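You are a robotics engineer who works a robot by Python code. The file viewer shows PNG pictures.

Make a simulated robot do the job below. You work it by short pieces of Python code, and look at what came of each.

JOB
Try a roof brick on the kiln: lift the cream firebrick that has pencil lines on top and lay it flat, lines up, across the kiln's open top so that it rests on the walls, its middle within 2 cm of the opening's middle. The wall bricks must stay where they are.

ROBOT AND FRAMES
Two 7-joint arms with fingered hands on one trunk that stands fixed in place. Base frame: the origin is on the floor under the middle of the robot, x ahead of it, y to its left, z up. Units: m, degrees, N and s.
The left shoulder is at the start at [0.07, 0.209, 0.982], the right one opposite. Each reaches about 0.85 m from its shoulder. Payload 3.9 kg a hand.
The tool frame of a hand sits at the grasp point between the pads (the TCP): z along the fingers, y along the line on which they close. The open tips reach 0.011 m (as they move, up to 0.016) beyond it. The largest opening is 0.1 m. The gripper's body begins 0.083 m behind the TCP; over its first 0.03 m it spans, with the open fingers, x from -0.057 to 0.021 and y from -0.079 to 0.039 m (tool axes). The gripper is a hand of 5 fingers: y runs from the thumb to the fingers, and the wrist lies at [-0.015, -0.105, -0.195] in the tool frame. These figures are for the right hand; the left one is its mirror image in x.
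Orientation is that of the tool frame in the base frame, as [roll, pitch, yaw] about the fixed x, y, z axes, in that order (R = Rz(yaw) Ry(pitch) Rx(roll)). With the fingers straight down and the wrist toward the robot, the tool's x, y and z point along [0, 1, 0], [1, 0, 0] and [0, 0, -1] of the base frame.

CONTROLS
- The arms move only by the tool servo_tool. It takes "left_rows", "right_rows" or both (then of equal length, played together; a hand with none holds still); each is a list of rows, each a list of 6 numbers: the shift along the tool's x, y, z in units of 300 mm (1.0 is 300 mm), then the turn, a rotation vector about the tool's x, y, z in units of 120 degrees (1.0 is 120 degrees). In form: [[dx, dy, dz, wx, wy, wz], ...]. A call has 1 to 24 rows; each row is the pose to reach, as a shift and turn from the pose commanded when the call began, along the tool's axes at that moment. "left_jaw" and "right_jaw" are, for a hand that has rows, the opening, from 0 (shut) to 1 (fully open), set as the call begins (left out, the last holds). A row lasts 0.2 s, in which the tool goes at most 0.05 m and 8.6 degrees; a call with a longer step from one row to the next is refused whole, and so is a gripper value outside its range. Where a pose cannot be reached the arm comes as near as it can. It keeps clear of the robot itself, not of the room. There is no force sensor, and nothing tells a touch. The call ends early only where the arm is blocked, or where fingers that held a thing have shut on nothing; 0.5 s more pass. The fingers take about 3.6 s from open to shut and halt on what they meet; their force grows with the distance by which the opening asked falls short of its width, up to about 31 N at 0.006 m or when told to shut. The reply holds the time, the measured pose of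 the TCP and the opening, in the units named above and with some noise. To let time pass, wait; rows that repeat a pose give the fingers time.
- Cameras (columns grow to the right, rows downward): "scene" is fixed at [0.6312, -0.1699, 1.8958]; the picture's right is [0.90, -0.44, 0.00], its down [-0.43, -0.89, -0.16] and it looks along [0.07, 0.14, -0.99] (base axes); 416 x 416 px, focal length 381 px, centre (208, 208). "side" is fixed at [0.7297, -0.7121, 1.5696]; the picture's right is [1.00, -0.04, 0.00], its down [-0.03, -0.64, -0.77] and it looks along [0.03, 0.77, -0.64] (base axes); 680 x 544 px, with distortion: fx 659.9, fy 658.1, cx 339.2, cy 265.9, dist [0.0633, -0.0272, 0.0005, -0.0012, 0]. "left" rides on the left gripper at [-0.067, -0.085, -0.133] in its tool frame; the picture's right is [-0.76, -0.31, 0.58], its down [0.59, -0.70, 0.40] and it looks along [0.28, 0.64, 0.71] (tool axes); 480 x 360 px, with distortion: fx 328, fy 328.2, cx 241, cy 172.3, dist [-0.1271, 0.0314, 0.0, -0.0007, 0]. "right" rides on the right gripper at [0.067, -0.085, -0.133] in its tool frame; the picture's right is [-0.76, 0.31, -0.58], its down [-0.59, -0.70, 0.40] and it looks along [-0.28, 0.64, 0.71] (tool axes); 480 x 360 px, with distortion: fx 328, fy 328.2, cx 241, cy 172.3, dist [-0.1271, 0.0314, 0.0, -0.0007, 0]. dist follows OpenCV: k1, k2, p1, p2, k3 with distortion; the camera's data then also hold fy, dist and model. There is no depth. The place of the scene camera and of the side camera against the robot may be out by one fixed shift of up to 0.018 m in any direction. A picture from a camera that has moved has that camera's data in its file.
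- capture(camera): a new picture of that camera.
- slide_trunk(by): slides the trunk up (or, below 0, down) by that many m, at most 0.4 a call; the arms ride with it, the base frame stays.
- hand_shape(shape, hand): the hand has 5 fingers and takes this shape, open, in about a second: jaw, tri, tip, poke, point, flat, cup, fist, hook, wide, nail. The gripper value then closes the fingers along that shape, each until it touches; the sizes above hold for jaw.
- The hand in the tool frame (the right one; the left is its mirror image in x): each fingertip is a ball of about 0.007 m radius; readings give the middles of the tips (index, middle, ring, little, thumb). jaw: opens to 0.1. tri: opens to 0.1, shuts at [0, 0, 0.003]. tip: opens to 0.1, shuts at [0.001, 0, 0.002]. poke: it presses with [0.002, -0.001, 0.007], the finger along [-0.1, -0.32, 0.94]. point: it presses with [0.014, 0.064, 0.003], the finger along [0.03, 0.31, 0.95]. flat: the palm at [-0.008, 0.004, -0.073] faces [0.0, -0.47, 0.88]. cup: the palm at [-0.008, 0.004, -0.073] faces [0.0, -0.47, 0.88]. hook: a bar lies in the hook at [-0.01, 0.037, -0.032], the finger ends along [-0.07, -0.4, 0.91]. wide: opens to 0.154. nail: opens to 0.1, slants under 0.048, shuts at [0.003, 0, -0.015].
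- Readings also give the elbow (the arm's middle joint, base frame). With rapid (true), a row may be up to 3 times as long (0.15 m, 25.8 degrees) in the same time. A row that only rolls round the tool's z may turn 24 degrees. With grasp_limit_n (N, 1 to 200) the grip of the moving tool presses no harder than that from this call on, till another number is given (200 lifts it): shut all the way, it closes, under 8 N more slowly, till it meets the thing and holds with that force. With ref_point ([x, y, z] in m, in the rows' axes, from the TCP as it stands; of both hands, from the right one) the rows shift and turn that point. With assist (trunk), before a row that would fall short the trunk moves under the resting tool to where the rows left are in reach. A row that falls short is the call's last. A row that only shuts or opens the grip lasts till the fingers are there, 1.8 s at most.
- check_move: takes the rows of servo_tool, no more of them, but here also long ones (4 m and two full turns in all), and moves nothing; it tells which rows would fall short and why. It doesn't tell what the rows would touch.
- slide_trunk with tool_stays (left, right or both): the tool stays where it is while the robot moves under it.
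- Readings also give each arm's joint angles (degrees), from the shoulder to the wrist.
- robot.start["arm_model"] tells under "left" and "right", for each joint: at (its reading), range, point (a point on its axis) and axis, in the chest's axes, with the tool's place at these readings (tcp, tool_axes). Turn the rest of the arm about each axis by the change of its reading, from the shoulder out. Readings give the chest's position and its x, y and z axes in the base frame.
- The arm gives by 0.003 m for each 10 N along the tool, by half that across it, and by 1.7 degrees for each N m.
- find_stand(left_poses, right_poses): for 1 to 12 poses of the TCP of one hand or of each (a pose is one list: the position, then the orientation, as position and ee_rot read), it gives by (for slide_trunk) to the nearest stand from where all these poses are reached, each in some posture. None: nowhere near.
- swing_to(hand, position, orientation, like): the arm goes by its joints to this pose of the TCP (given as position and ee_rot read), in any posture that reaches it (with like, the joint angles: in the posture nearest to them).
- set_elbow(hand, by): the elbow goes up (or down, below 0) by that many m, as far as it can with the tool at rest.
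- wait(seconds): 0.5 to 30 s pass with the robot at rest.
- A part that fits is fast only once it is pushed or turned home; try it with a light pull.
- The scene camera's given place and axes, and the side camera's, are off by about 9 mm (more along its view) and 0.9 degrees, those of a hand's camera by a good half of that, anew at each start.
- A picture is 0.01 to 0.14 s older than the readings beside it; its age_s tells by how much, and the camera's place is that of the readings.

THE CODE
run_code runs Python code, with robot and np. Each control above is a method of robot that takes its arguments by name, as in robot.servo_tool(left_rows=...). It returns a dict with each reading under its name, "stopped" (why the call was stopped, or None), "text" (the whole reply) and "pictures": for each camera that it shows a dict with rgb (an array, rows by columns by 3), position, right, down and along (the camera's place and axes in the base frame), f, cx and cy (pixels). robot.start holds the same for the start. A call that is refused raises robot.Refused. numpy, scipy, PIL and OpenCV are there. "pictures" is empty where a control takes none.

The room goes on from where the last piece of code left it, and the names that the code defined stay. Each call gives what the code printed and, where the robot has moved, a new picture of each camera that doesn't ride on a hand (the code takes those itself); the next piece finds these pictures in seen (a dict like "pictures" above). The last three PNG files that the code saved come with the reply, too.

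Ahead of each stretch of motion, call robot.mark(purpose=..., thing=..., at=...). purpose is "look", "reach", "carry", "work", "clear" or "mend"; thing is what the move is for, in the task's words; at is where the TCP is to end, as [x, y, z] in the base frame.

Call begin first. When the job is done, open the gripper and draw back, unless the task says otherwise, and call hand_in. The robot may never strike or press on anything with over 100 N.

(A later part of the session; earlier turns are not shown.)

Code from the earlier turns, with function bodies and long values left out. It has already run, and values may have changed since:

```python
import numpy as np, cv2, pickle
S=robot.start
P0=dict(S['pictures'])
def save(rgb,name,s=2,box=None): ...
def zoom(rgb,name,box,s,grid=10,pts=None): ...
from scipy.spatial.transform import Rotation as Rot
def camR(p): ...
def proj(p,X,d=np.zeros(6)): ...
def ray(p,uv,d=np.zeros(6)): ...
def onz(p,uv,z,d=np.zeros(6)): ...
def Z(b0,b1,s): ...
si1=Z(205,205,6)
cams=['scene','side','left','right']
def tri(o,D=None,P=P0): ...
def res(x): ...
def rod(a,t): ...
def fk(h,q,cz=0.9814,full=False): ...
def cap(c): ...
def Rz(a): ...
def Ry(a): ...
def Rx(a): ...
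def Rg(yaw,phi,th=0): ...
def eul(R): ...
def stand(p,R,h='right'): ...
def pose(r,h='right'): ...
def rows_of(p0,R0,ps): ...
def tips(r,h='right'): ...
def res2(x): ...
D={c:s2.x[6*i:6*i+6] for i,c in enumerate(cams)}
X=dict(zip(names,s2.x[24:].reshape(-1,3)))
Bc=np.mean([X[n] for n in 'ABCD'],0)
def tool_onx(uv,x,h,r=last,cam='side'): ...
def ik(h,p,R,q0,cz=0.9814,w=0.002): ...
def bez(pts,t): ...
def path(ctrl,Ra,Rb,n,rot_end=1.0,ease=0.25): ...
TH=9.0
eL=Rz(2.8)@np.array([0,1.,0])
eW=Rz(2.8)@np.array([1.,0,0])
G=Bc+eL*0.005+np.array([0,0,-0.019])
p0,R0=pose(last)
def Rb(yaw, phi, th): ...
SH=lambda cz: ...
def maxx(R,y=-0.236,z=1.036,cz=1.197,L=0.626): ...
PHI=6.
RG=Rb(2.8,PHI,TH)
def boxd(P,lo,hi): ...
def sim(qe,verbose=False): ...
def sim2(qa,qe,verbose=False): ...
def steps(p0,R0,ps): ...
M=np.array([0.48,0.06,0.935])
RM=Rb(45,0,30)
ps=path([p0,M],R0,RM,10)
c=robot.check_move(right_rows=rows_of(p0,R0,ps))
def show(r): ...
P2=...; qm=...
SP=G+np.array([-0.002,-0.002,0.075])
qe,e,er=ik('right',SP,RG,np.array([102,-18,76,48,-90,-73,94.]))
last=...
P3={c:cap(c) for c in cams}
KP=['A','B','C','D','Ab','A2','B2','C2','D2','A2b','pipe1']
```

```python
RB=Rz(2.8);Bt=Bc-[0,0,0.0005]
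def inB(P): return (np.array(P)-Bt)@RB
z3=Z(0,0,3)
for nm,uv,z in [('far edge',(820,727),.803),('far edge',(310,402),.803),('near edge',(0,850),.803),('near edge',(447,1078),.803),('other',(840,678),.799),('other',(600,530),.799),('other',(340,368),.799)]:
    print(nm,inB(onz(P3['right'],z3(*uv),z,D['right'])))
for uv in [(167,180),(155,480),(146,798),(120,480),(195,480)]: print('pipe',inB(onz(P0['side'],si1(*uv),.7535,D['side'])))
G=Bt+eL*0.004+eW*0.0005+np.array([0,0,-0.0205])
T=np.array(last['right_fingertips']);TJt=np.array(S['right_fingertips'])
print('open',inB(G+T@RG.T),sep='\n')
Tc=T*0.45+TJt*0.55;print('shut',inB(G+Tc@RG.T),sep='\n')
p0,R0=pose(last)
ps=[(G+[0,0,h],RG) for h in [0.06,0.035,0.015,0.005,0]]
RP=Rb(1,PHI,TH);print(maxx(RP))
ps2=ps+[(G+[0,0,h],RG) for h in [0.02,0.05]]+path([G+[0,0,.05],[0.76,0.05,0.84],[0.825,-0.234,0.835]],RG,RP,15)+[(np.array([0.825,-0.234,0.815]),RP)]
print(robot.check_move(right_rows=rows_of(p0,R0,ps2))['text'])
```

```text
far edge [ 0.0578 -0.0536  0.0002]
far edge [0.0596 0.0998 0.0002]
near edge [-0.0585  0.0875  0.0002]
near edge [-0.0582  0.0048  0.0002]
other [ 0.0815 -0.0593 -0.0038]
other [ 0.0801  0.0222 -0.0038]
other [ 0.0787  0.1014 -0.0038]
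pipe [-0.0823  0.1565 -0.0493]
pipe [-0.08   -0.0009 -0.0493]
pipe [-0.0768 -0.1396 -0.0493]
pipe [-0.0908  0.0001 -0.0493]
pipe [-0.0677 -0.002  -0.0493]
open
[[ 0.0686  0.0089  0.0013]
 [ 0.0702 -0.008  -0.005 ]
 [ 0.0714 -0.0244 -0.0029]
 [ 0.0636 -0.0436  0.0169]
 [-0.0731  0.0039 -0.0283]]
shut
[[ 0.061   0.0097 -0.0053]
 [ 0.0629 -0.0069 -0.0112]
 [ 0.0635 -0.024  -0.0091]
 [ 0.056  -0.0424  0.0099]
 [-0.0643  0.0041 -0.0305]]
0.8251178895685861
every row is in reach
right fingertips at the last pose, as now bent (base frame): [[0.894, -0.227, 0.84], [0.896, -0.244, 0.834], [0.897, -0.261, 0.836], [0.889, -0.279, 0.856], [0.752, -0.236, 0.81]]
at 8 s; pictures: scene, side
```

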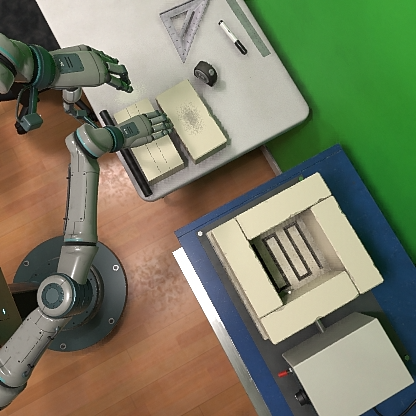

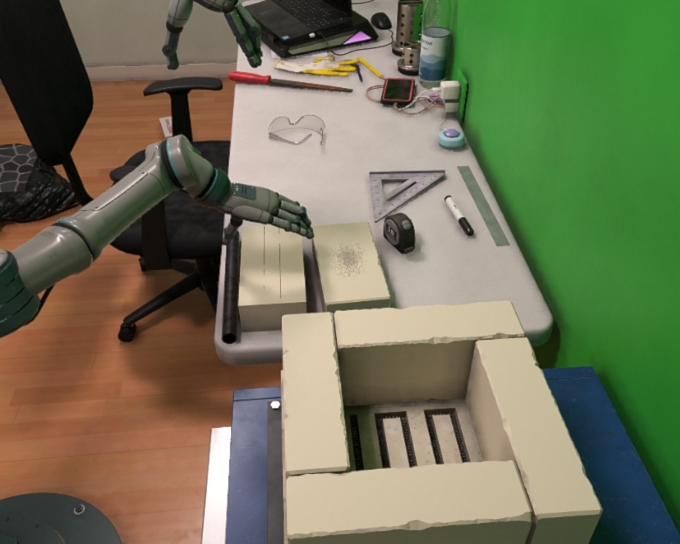

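```python
G=Bt+eL*0.004+eW*0.0008+np.array([0,0,-0.019])
robot.mark(purpose="reach",thing="cream firebrick with pencil lines",at=[float(v) for v in G])
ps=[(G+[0,0,h],RG) for h in [0.064,0.046,0.028,0.014,0.005,0]]
last=robot.servo_tool(right_rows=rows_of(p0,R0,ps));show(last);print(G,inB(tips(last)))
def look():
    P={c:cap(c) for c in cams}
    zoom(P['side']['rgb'],'a.png',(170,160,400,360),5.5,pts=proj(P['side'],tips(last),D['side']))
    zoom(P['right']['rgb'],'b.png',(0,0,480,360),2.5,grid=20)
    zoom(P['left']['rgb'],'c.png',(240,130,480,360),4)
    return P
P4=look()
```

```text
stopped None
time 9.6
right_position [0.6406, 0.2426, 0.7851]
right_ee_rot [170.4, -5.4, 93.5]
right_finger_gap 0.1323
right_shape wide
right_fingertips [[0.0066, 0.0721, -0.0112], [-0.0108, 0.0743, -0.0064], [-0.0281, 0.0741, -0.0098], [-0.0445, 0.0682, -0.0319], [0.0004, -0.0756, -0.0059]]
right_joint angles [94.3, -19.6, 76.6, 45.3, -101.0, -69.9, 96.7]
right_elbow [0.3302, -0.0842, 0.9949]
right joints allow a turn about the tool's z of [0.0, -70.0]
trunk travel left (down, up) [-0.624, 0.216]
chest position [-0.0008, 0.0002, 0.9816]
[0.6396 0.2428 0.7838] [[ 0.0709  0.009   0.0059]
 [ 0.0741 -0.0079 -0.0001]
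 [ 0.0735 -0.0254  0.0016]
 [ 0.0643 -0.0438  0.0207]
 [-0.0738  0.0039 -0.0244]]
at 10 s; pictures: scene, side, a.png, b.png, c.png
```

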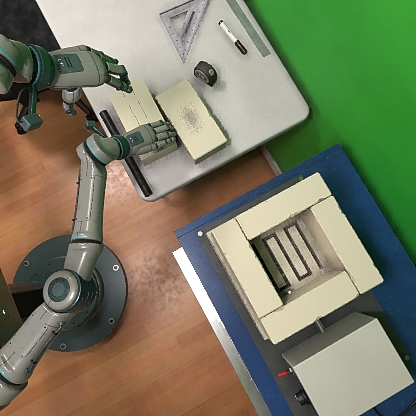

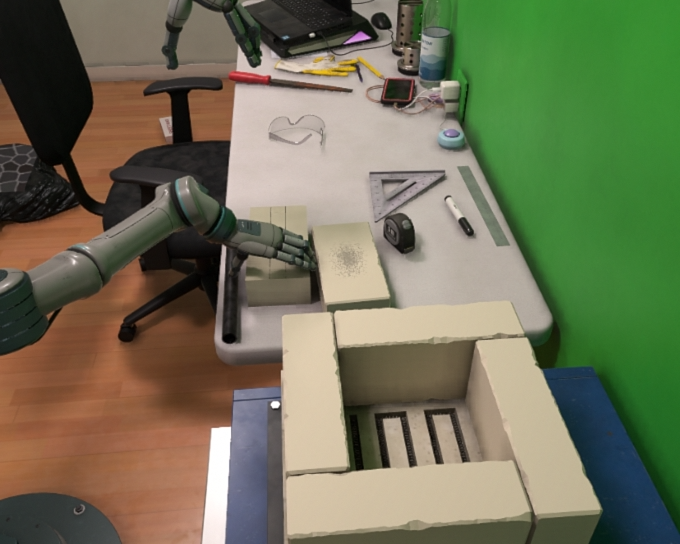

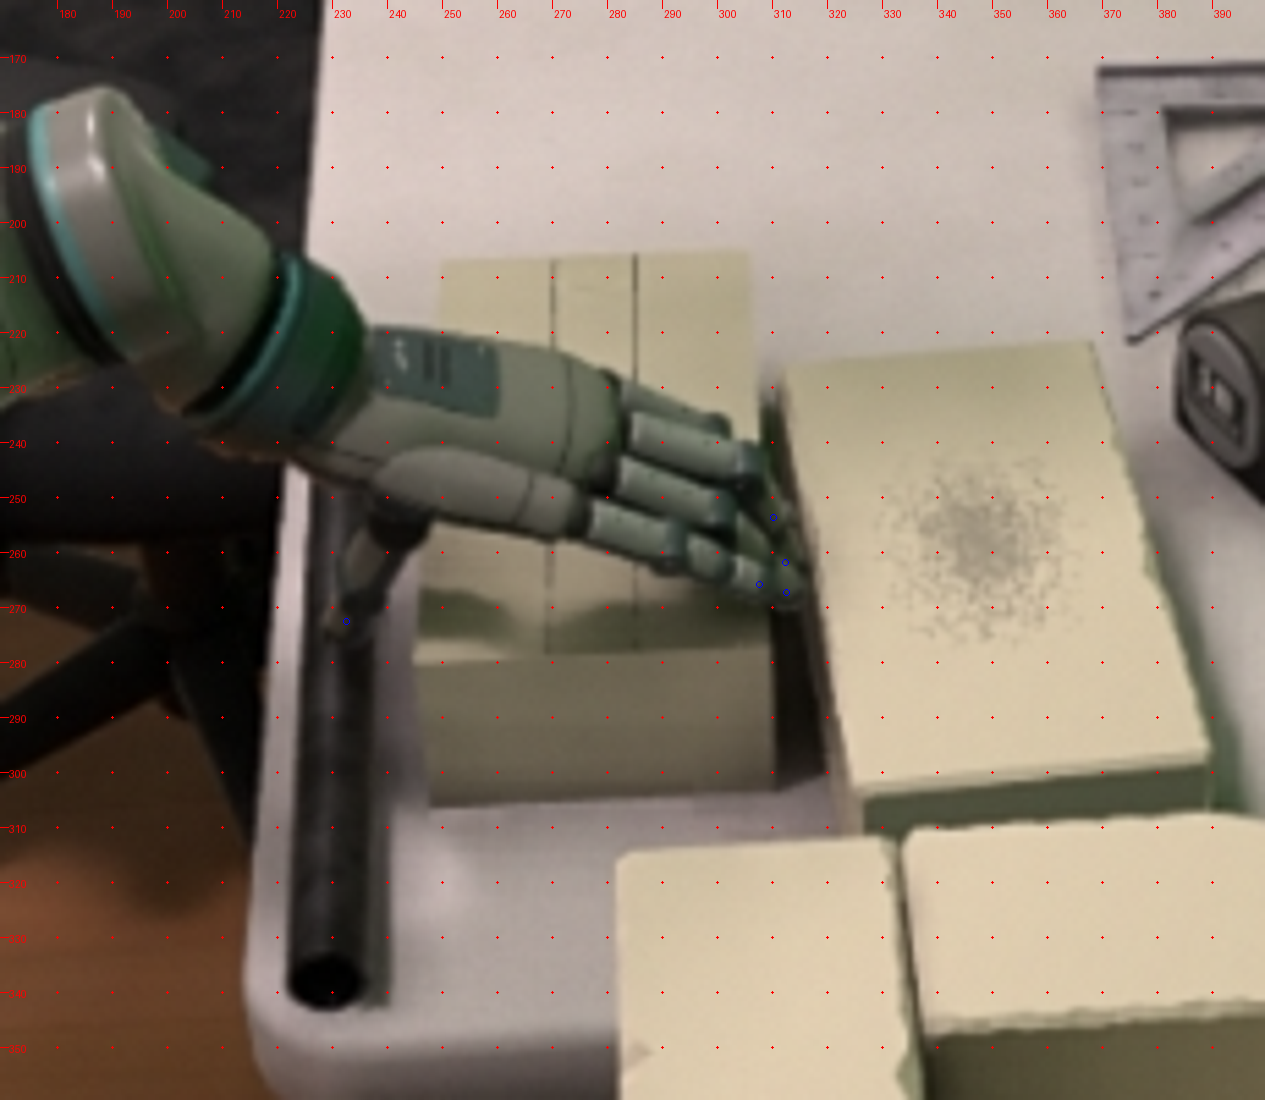

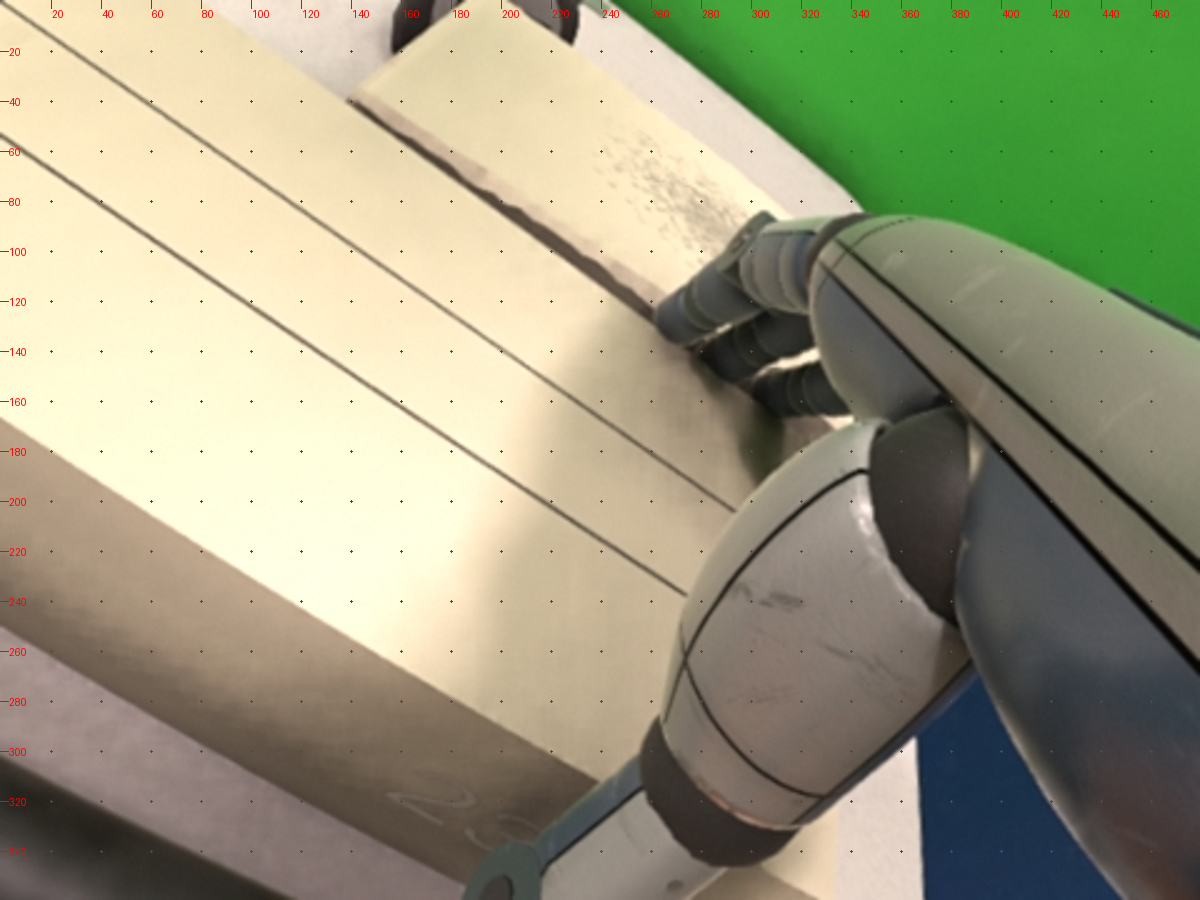

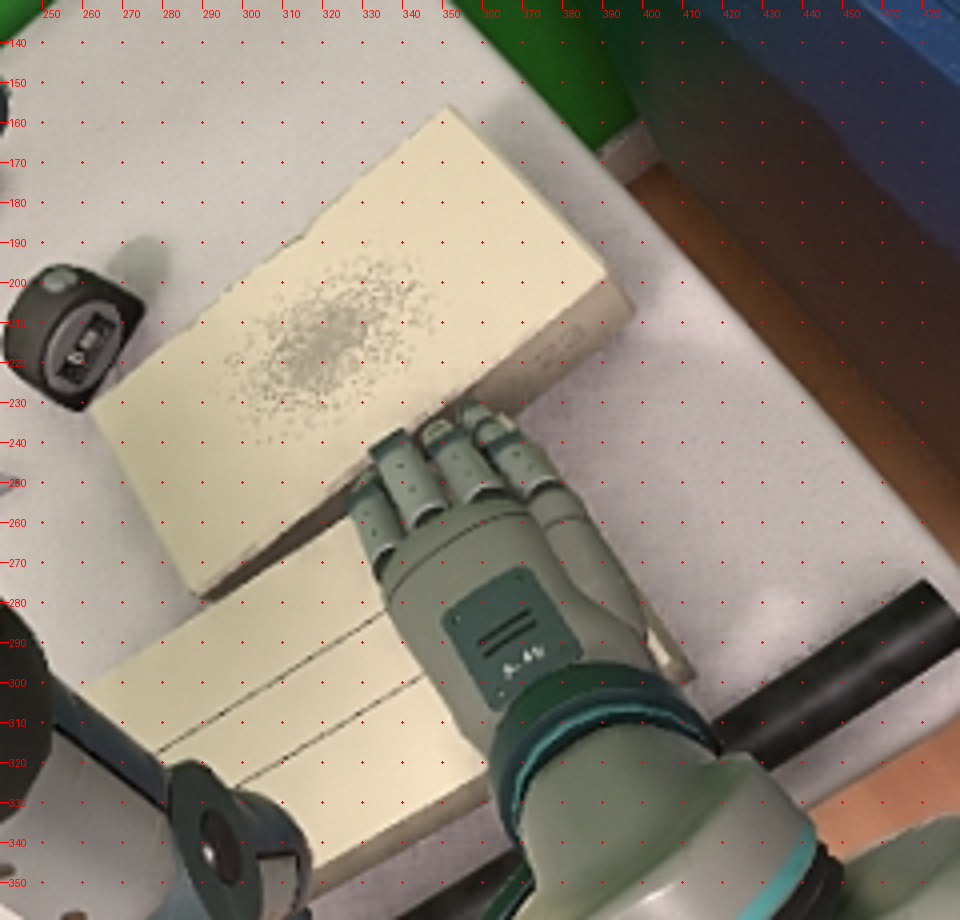

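```python
BL,BW,BH=0.229,0.115,0.0625
BC={'A':[-1,-1,0],'B':[1,-1,0],'C':[1,1,0],'D':[-1,1,0],'Ab':[-1,-1,-2],'Bb':[1,-1,-2],'Cb':[1,1,-2],'Db':[-1,1,-2]}
BC={k:np.array(v)*[BW/2,BL/2,BH/2] for k,v in BC.items()}
za=Z(170,160,5.5);zb=Z(0,0,2.5);zc=Z(240,130,4)
for nm,c,uv,z in [('A','side',za(413,665),.803),('B','side',za(772,647),.803),('C','side',za(750,249),.803),('D','side',za(441,262),.803),('Ab','side',za(430,807),.741),('Bb','side',za(776,790),.741),
 ('far','right',zb(350,100),.803),('far','right',zb(650,318),.803),('near','right',zb(0,418),.803),('near','right',zb(600,780),.803),('end','right',zb(835,880),.803),('A','left',zc(677,668),.803),('other','right',zb(500,195),.799),('other','right',zb(640,298),.799)]:
    print(nm,c,inB(onz(P4[c],uv,z,D[c])))
P5={c:cap(c) for c in cams}
zoom(P5['scene']['rgb'],'a.png',(80,60,240,210),7)
df=np.abs(P5['side']['rgb'].astype(int)-P3['side']['rgb'].astype(int)).clip(0,80)*3
zoom(df,'b.png',(170,160,420,370),5)
df=np.abs(P5['left']['rgb'].astype(int)-P3['left']['rgb'].astype(int)).clip(0,80)*3
zoom(df,'c.png',(240,130,480,360),4)
```

```text
A side [-0.0479 -0.0498  0.0002]
B side [ 0.0673 -0.0512  0.0002]
C side [0.071  0.1785 0.0002]
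D side [-0.0431  0.1799  0.0002]
Ab side [-0.048  -0.0501 -0.0618]
Bb side [ 0.0667 -0.0521 -0.0618]
far right [0.0738 0.1045 0.0002]
far right [0.0714 0.0139 0.0002]
near right [-0.0454  0.0974  0.0002]
near right [-0.0471 -0.0025  0.0002]
end right [-0.0436 -0.0523  0.0002]
A left [-0.0509 -0.0497  0.0002]
other right [ 0.0847  0.0627 -0.0038]
other right [ 0.0834  0.017  -0.0038]
at 10 s; pictures: a.png, b.png, c.png
```

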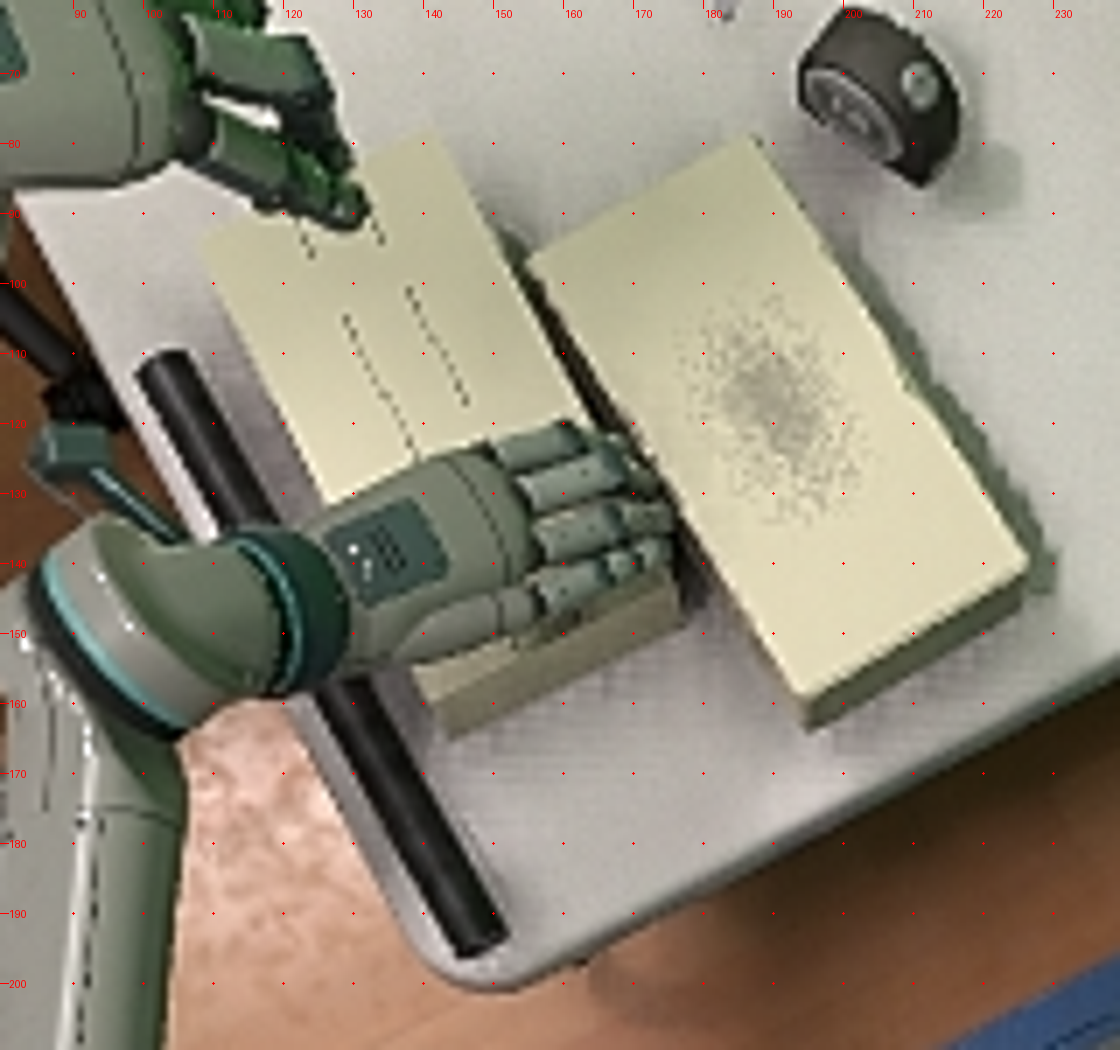

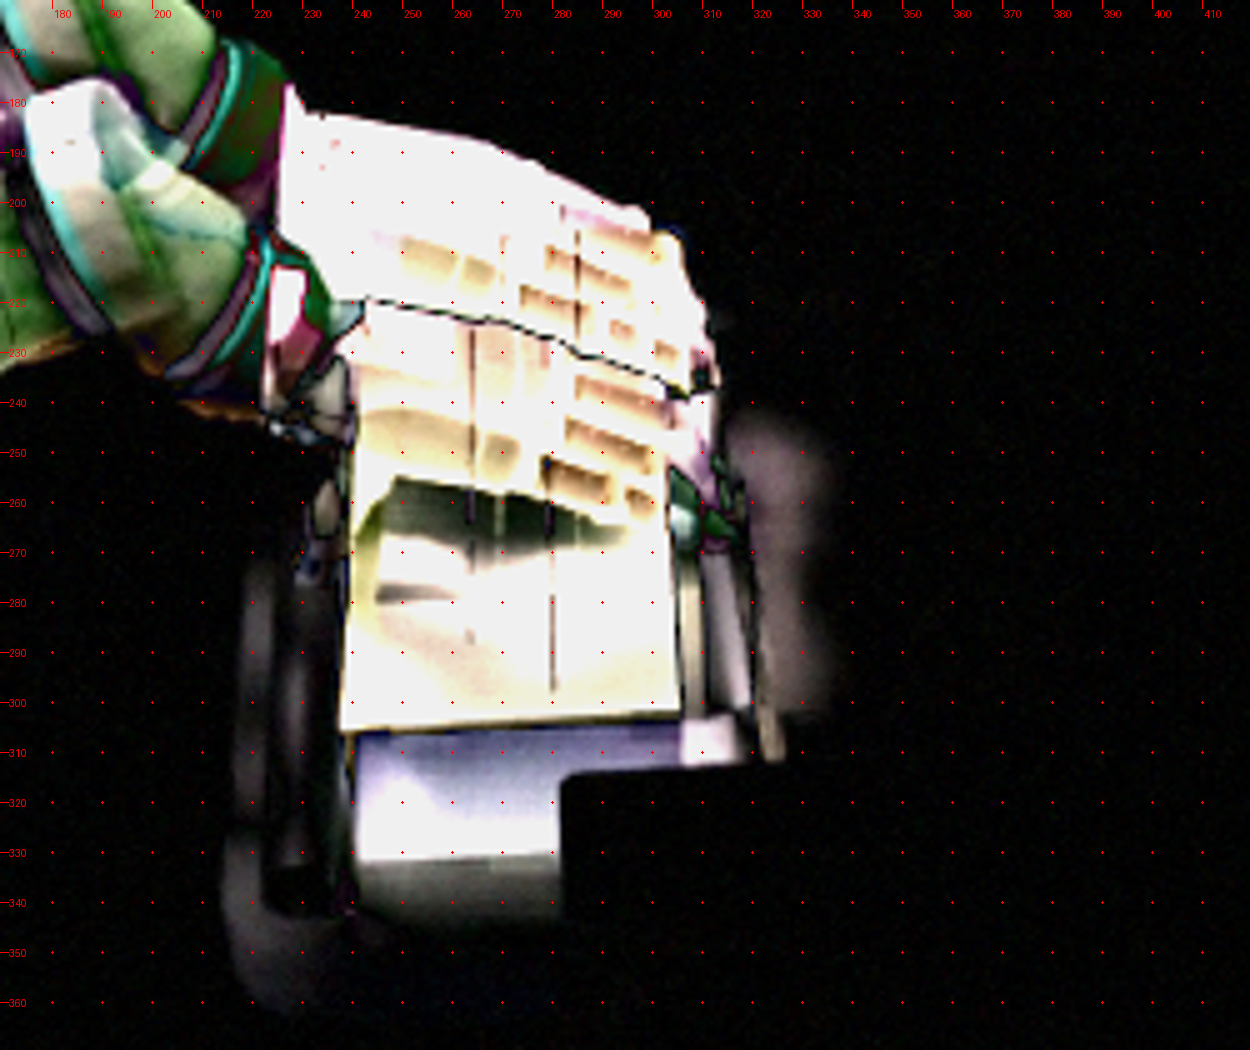

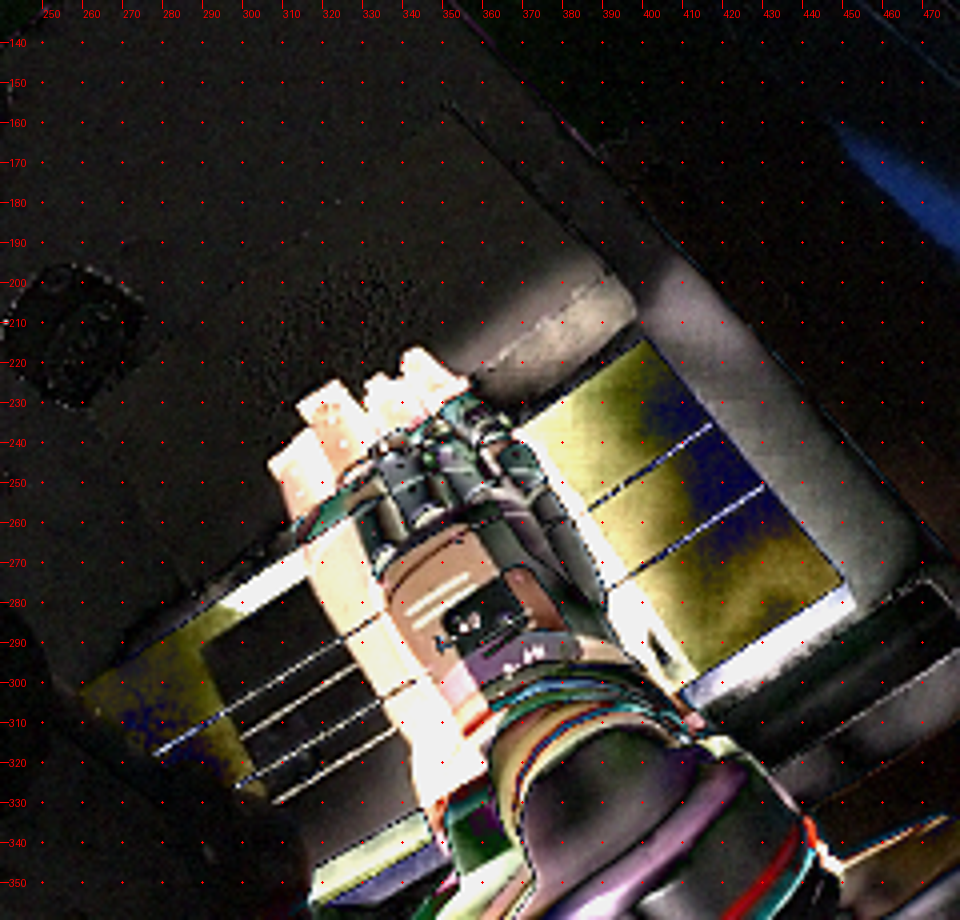

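```python
# track the commanded pose
cp=SP+RG@(R0.T@(G-p0)); cR=RG@(R0.T@RG); print(cp,eul(cR))
def go(ps,check=True,**kw):
    global cp,cR,last
    ps=[(np.array(p,float),R) for p,R in ps];rows=rows_of(cp,cR,ps)
    if check:
        c=robot.check_move(right_rows=rows)
        if 'every row is in reach' not in c['text']: print(c['text']);return False
    last=robot.servo_tool(right_rows=rows,**kw);cp,cR=ps[-1];show(last)
    p,R=pose(last);print('err',p-cp,np.degrees(Rot.from_matrix(R@cR.T).as_rotvec()));return True
RD=Rb(2.3,PHI,5.0);tm=np.array([-0.011,0.073,-0.006])
pD=cp+cR@tm-RD@tm+eW*0.003
print(pD,inB(pD+T@RD.T))
robot.mark(purpose="mend",thing="cream firebrick with pencil lines",at=[float(v) for v in pD])
if go(path([cp,pD],cR,RD,2)):
    print(inB(tips(last)))
    go([(cp,cR)],right_jaw=0.68);print(inB(tips(last)))
    P6=look()
```

```text
[0.6388 0.2423 0.7834] [170.9035  -5.5516  93.8835]
[0.641  0.2434 0.7886] [[ 0.0717  0.0088  0.0028]
 [ 0.0727 -0.0081 -0.0037]
 [ 0.0739 -0.0245 -0.0016]
 [ 0.0673 -0.0437  0.0187]
 [-0.0718  0.0051 -0.0169]]
stopped None
time 10.4
right_position [0.6407, 0.2433, 0.7881]
right_ee_rot [174.8, -6.1, 92.6]
right_finger_gap 0.1316
right_shape wide
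right_fingertips [[0.0058, 0.0709, -0.0098], [-0.0112, 0.0715, -0.0055], [-0.0268, 0.0736, -0.0098], [-0.0445, 0.0682, -0.0319], [0.0001, -0.0741, -0.0039]]
right_joint angles [93.5, -22.3, 79.5, 38.0, -95.6, -71.3, 90.3]
right_elbow [0.3265, -0.0707, 0.9902]
right joints allow a turn about the tool's z of [0.0, -60.0]
trunk travel left (down, up) [-0.624, 0.216]
chest position [-0.0005, 0.0005, 0.9815]
err [-0.0003 -0.0001 -0.0005] [ 0.1309 -0.1656 -0.243 ]
[[ 0.0716  0.0083  0.002 ]
 [ 0.0725 -0.0082 -0.004 ]
 [ 0.0742 -0.0242 -0.0012]
 [ 0.0667 -0.044   0.0183]
 [-0.0723  0.0051 -0.0175]]
stopped None
time 11.6
right_position [0.6403, 0.2435, 0.7885]
right_ee_rot [174.8, -6.0, 92.6]
right_finger_gap 0.1265
right_shape wide
right_fingertips [[0.0058, 0.0688, -0.0095], [-0.0113, 0.07, -0.0051], [-0.0266, 0.0714, -0.0086], [-0.0431, 0.062, -0.0276], [0.0003, -0.0547, 0.002]]
right_joint angles [93.6, -22.4, 79.5, 38.0, -95.6, -71.3, 90.4]
right_elbow [0.327, -0.0725, 0.9905]
right joints allow a turn about the tool's z of [0.0, -60.0]
trunk travel left (down, up) [-0.624, 0.216]
chest position [-0.0006, 0.0003, 0.9816]
err [-0.0007  0.0001 -0.0001] [ 0.031  -0.1704 -0.2428]
[[ 0.0692  0.0086  0.0019]
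 [ 0.0707 -0.008  -0.0041]
 [ 0.0717 -0.0236 -0.0021]
 [ 0.0606 -0.0418  0.0141]
 [-0.0528  0.0059 -0.0212]]
at 12 s; pictures: scene, side, a.png, b.png, c.png
```

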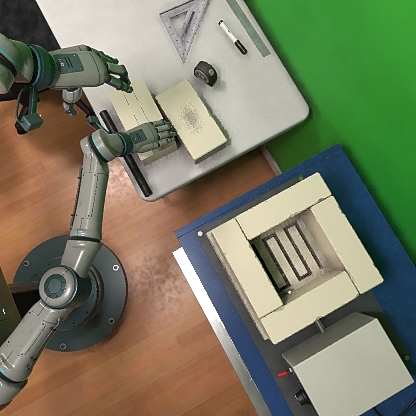

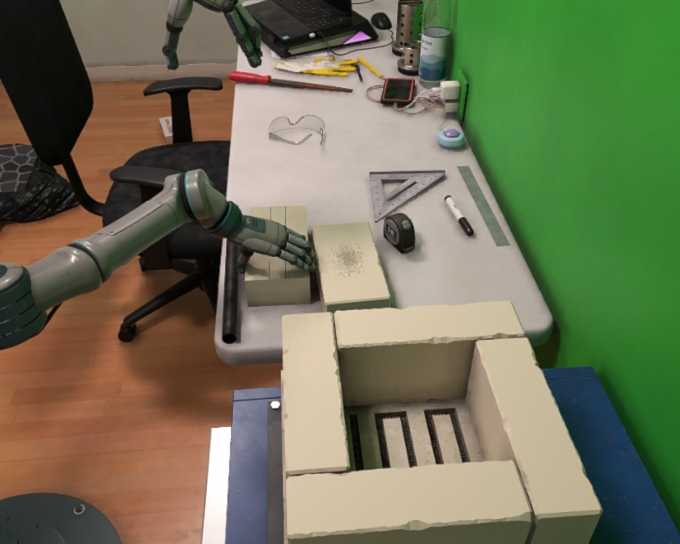

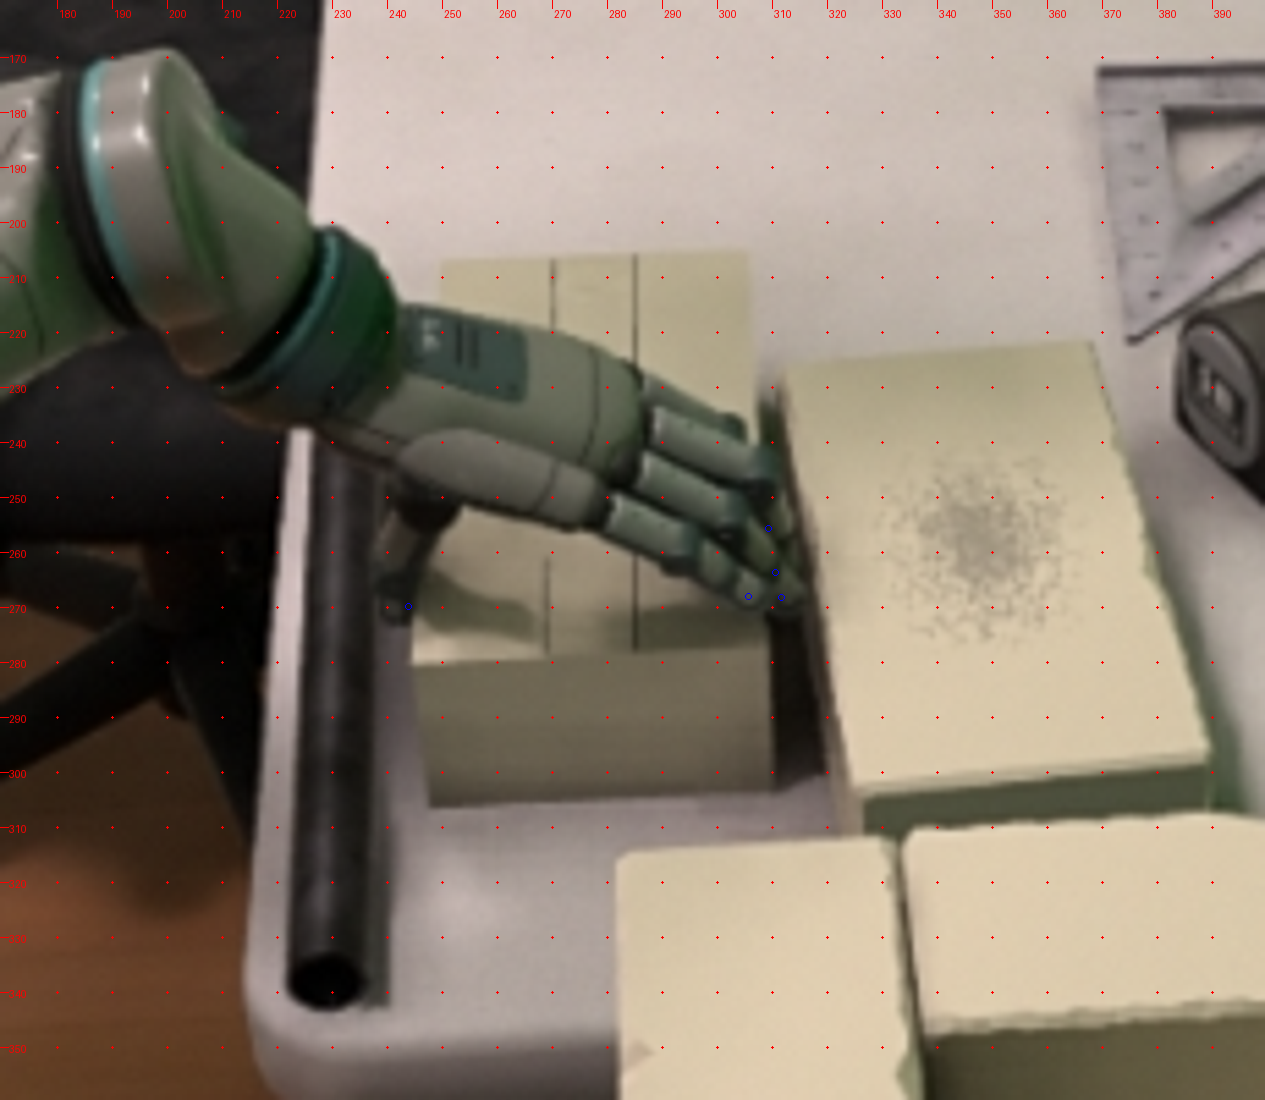

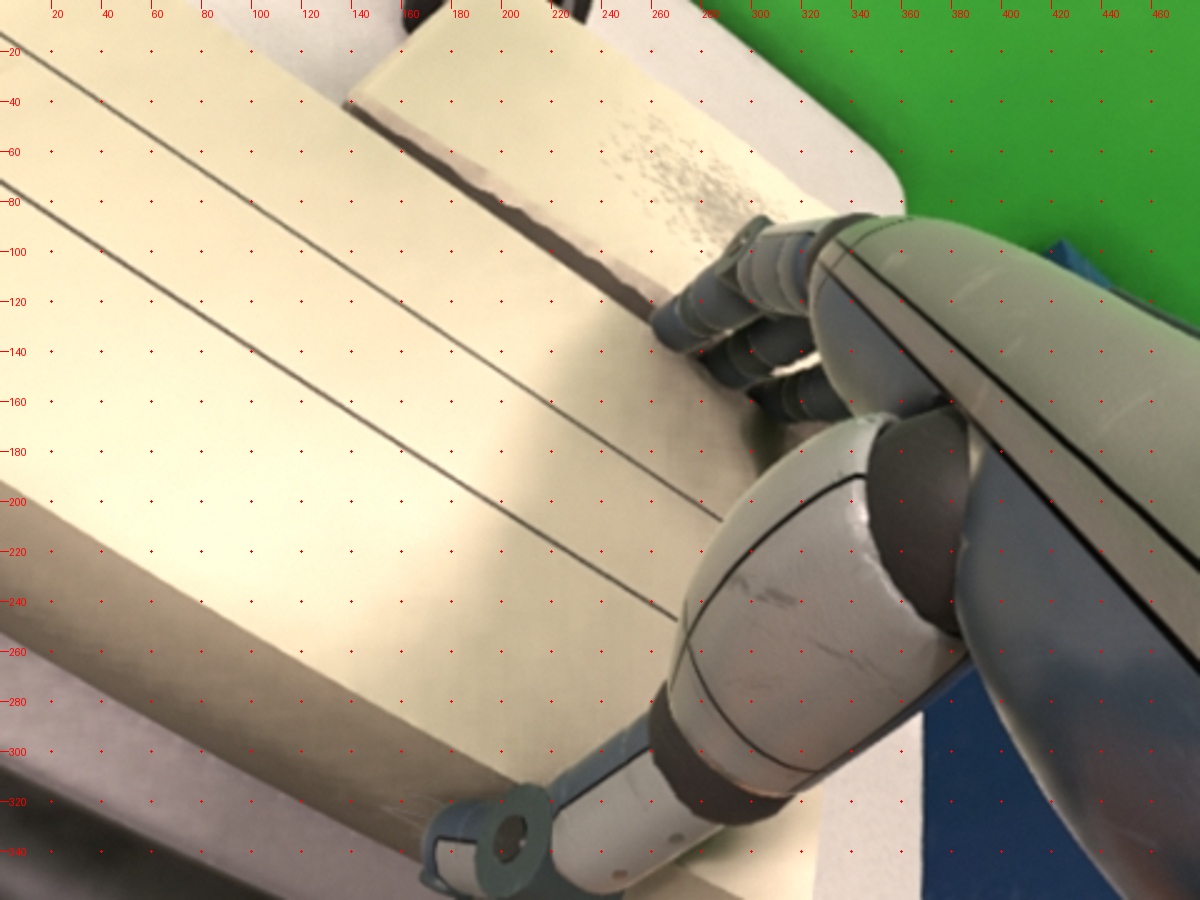

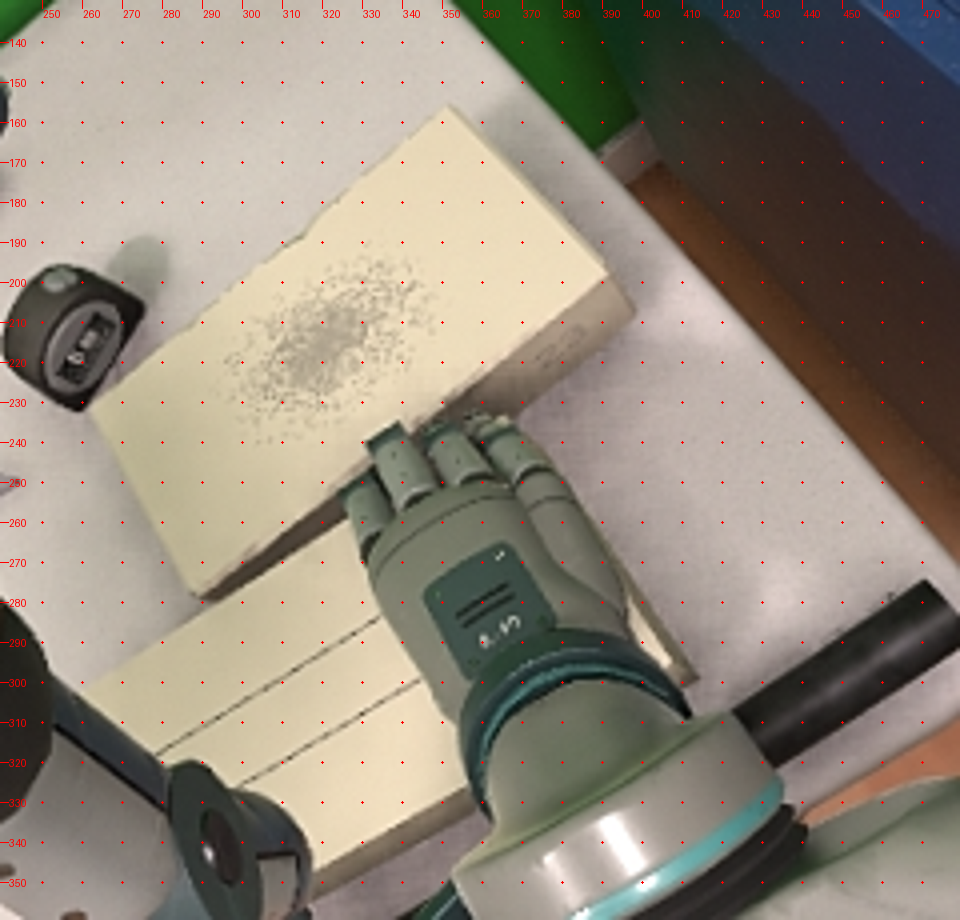

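```python
pE=cp+eW*(-0.0085)+eL*(-0.060)+np.array([0,0,-0.001])
robot.mark(purpose="mend",thing="cream firebrick with pencil lines",at=[float(v) for v in pE])
go(path([cp,cp-eW*0.007-eL*0.02,pE],cR,Rz(0.5)@cR,7));print(inB(tips(last)))
P7=look()
```

```text
stopped None
time 13.3
right_position [0.6342, 0.1855, 0.7885]
right_ee_rot [174.8, -6.0, 93.6]
right_finger_gap 0.125
right_shape wide
right_fingertips [[0.0068, 0.0691, -0.0085], [-0.0103, 0.0703, -0.0056], [-0.0263, 0.0716, -0.009], [-0.0431, 0.062, -0.0276], [0.0007, -0.0549, 0.003]]
right_joint angles [97.2, -5.8, 77.8, 61.9, -96.9, -72.5, 98.0]
right_elbow [0.3524, -0.1505, 1.0108]
right joints allow a turn about the tool's z of [30.0, -80.0]
trunk travel left (down, up) [-0.624, 0.216]
chest position [-0.001, 0.0006, 0.9811]
err [-0.0012  0.0025  0.0009] [ 0.0332 -0.17    0.2572]
[[ 0.0605 -0.0468  0.001 ]
 [ 0.0622 -0.0635 -0.0035]
 [ 0.0634 -0.0797 -0.0017]
 [ 0.0524 -0.0984  0.0141]
 [-0.0619 -0.0522 -0.0222]]
at 13 s; pictures: scene, side, a.png, b.png, c.png
```

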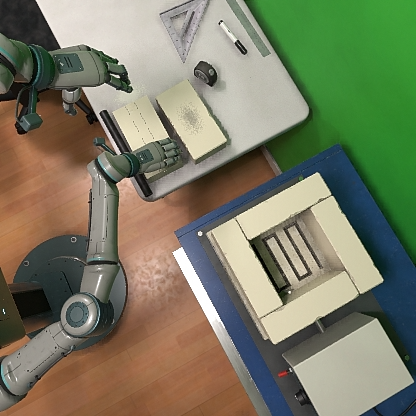

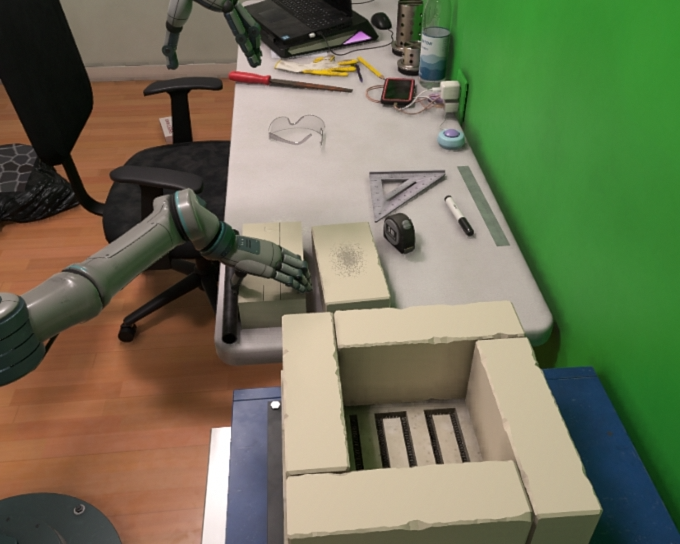

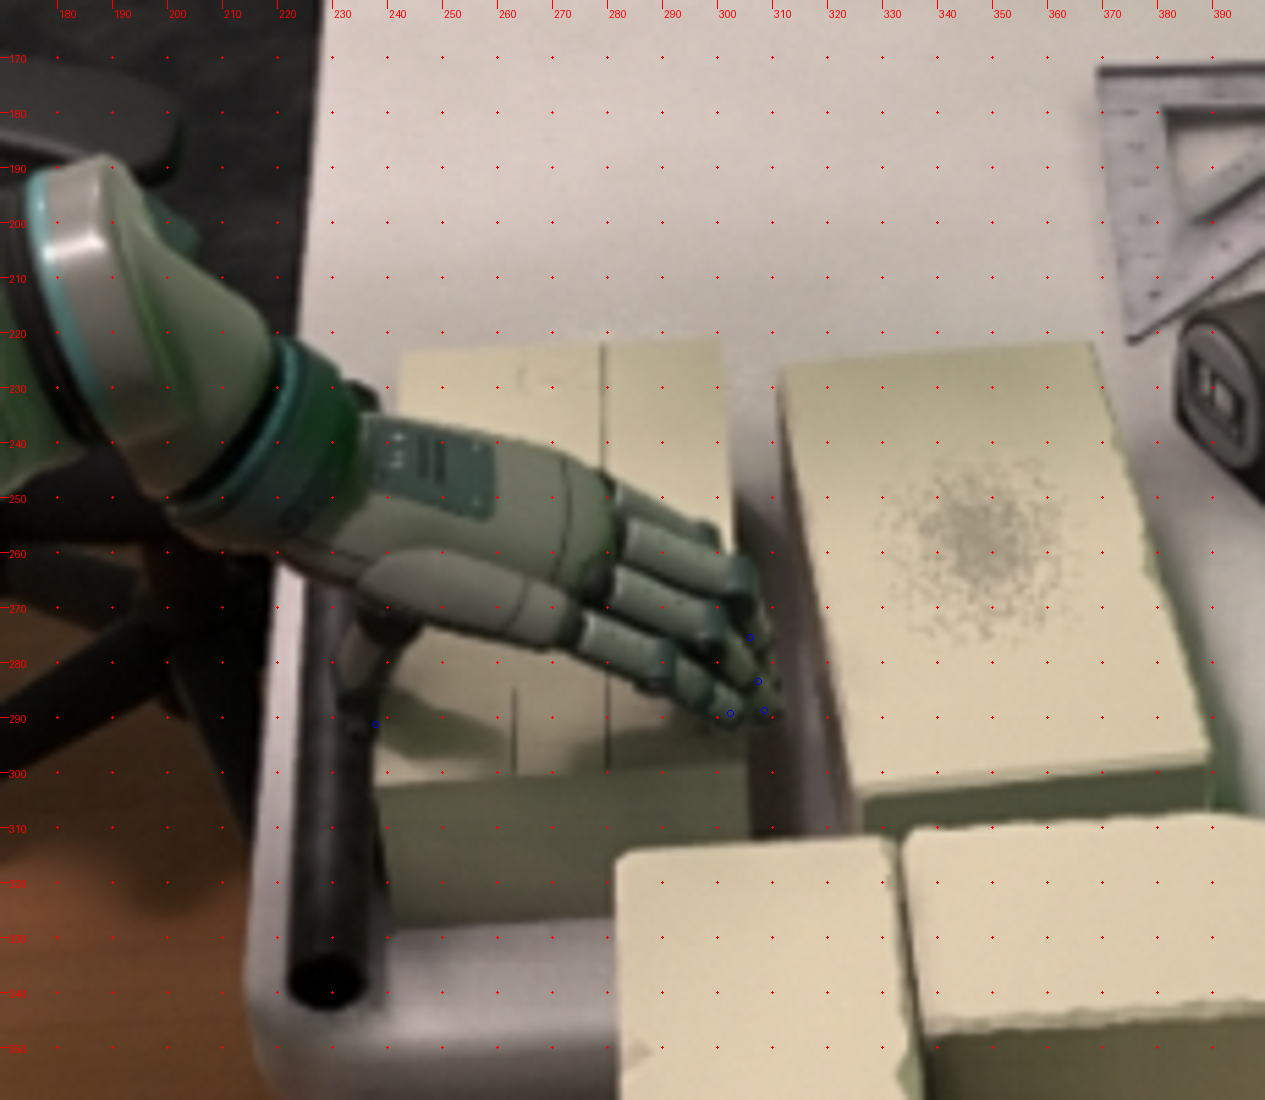

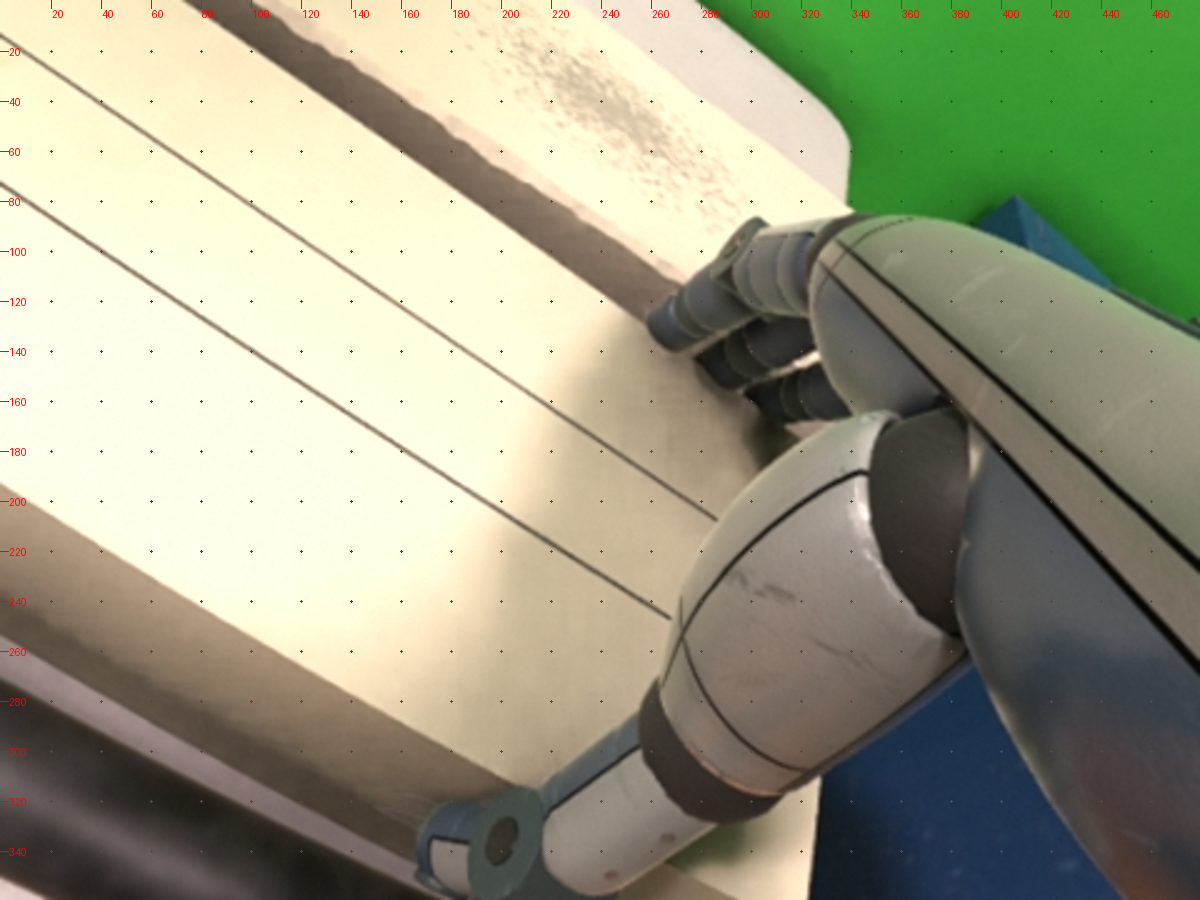

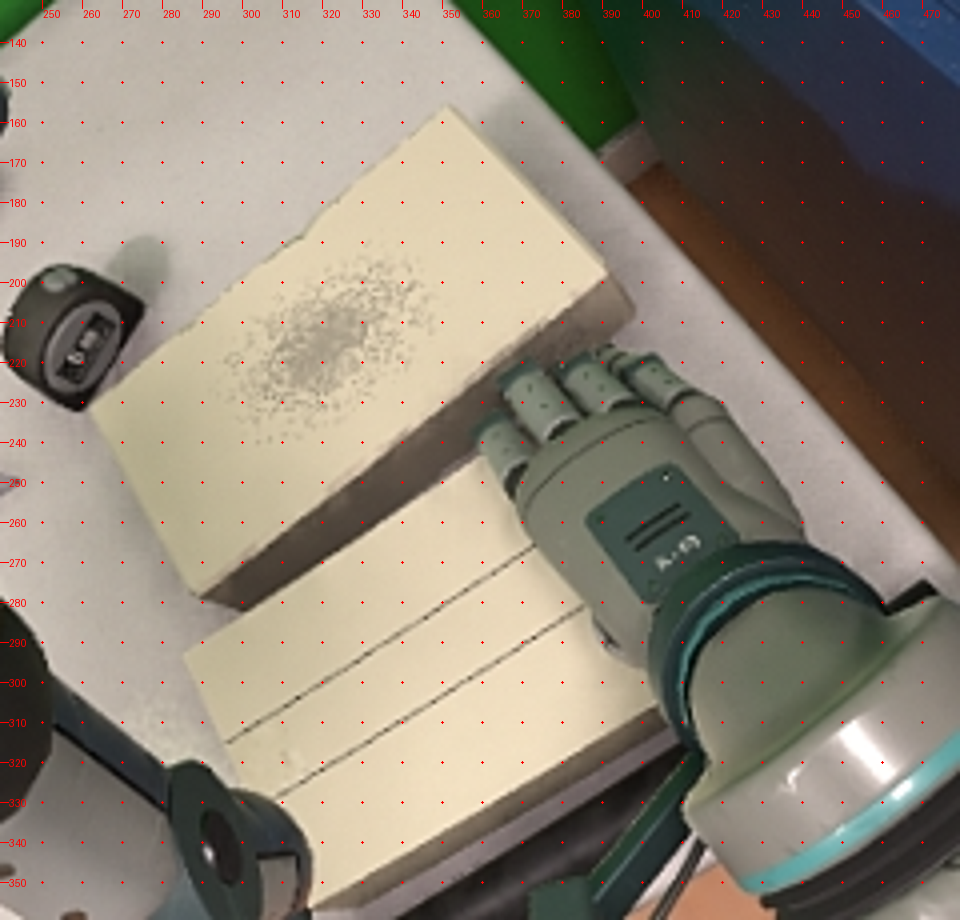

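```python
for nm,c,uv,z in [('A','side',za(375,787),.803),('B','side',za(749,763),.803),('C','side',za(722,338),.803),('D','side',za(399,353),.803),('C','left',zc(183,652),.803),('D','left',zc(310,908),.803),
 ('far','right',zb(183,0),.803),('far','right',zb(640,315),.803),('near','right',zb(0,484),.803),('near','right',zb(510,783),.803),('end','right',zb(815,880),.803)]:
    print(nm,c,inB(onz(P7[c],uv,z,D[c])))
zoom(P7['right']['rgb'],'a.png',(230,90,350,200),10,pts=proj(P7['right'],tips(last),D['right']))
zoom(np.clip(P7['side']['rgb']*1.0/255,0,1)**0.55*255,'b.png',(215,255,330,345),11,pts=proj(P7['side'],tips(last),D['side']))
zoom(np.clip(P4['side']['rgb']*1.0/255,0,1)**0.55*255,'c.png',(215,235,330,305),11)
```

```text
A side [-0.0581 -0.107   0.0002]
B side [ 0.0572 -0.1064  0.0002]
C side [0.0583 0.1224 0.0002]
D side [-0.057   0.1233  0.0002]
C left [0.0603 0.1201 0.0002]
D left [-0.0556  0.1177  0.0002]
far right [0.0616 0.0928 0.0002]
far right [ 0.0625 -0.0387  0.0002]
near right [-0.0564  0.0377  0.0002]
near right [-0.057  -0.0481  0.0002]
end right [-0.0476 -0.1108  0.0002]
at 13 s; pictures: a.png, b.png, c.png
```

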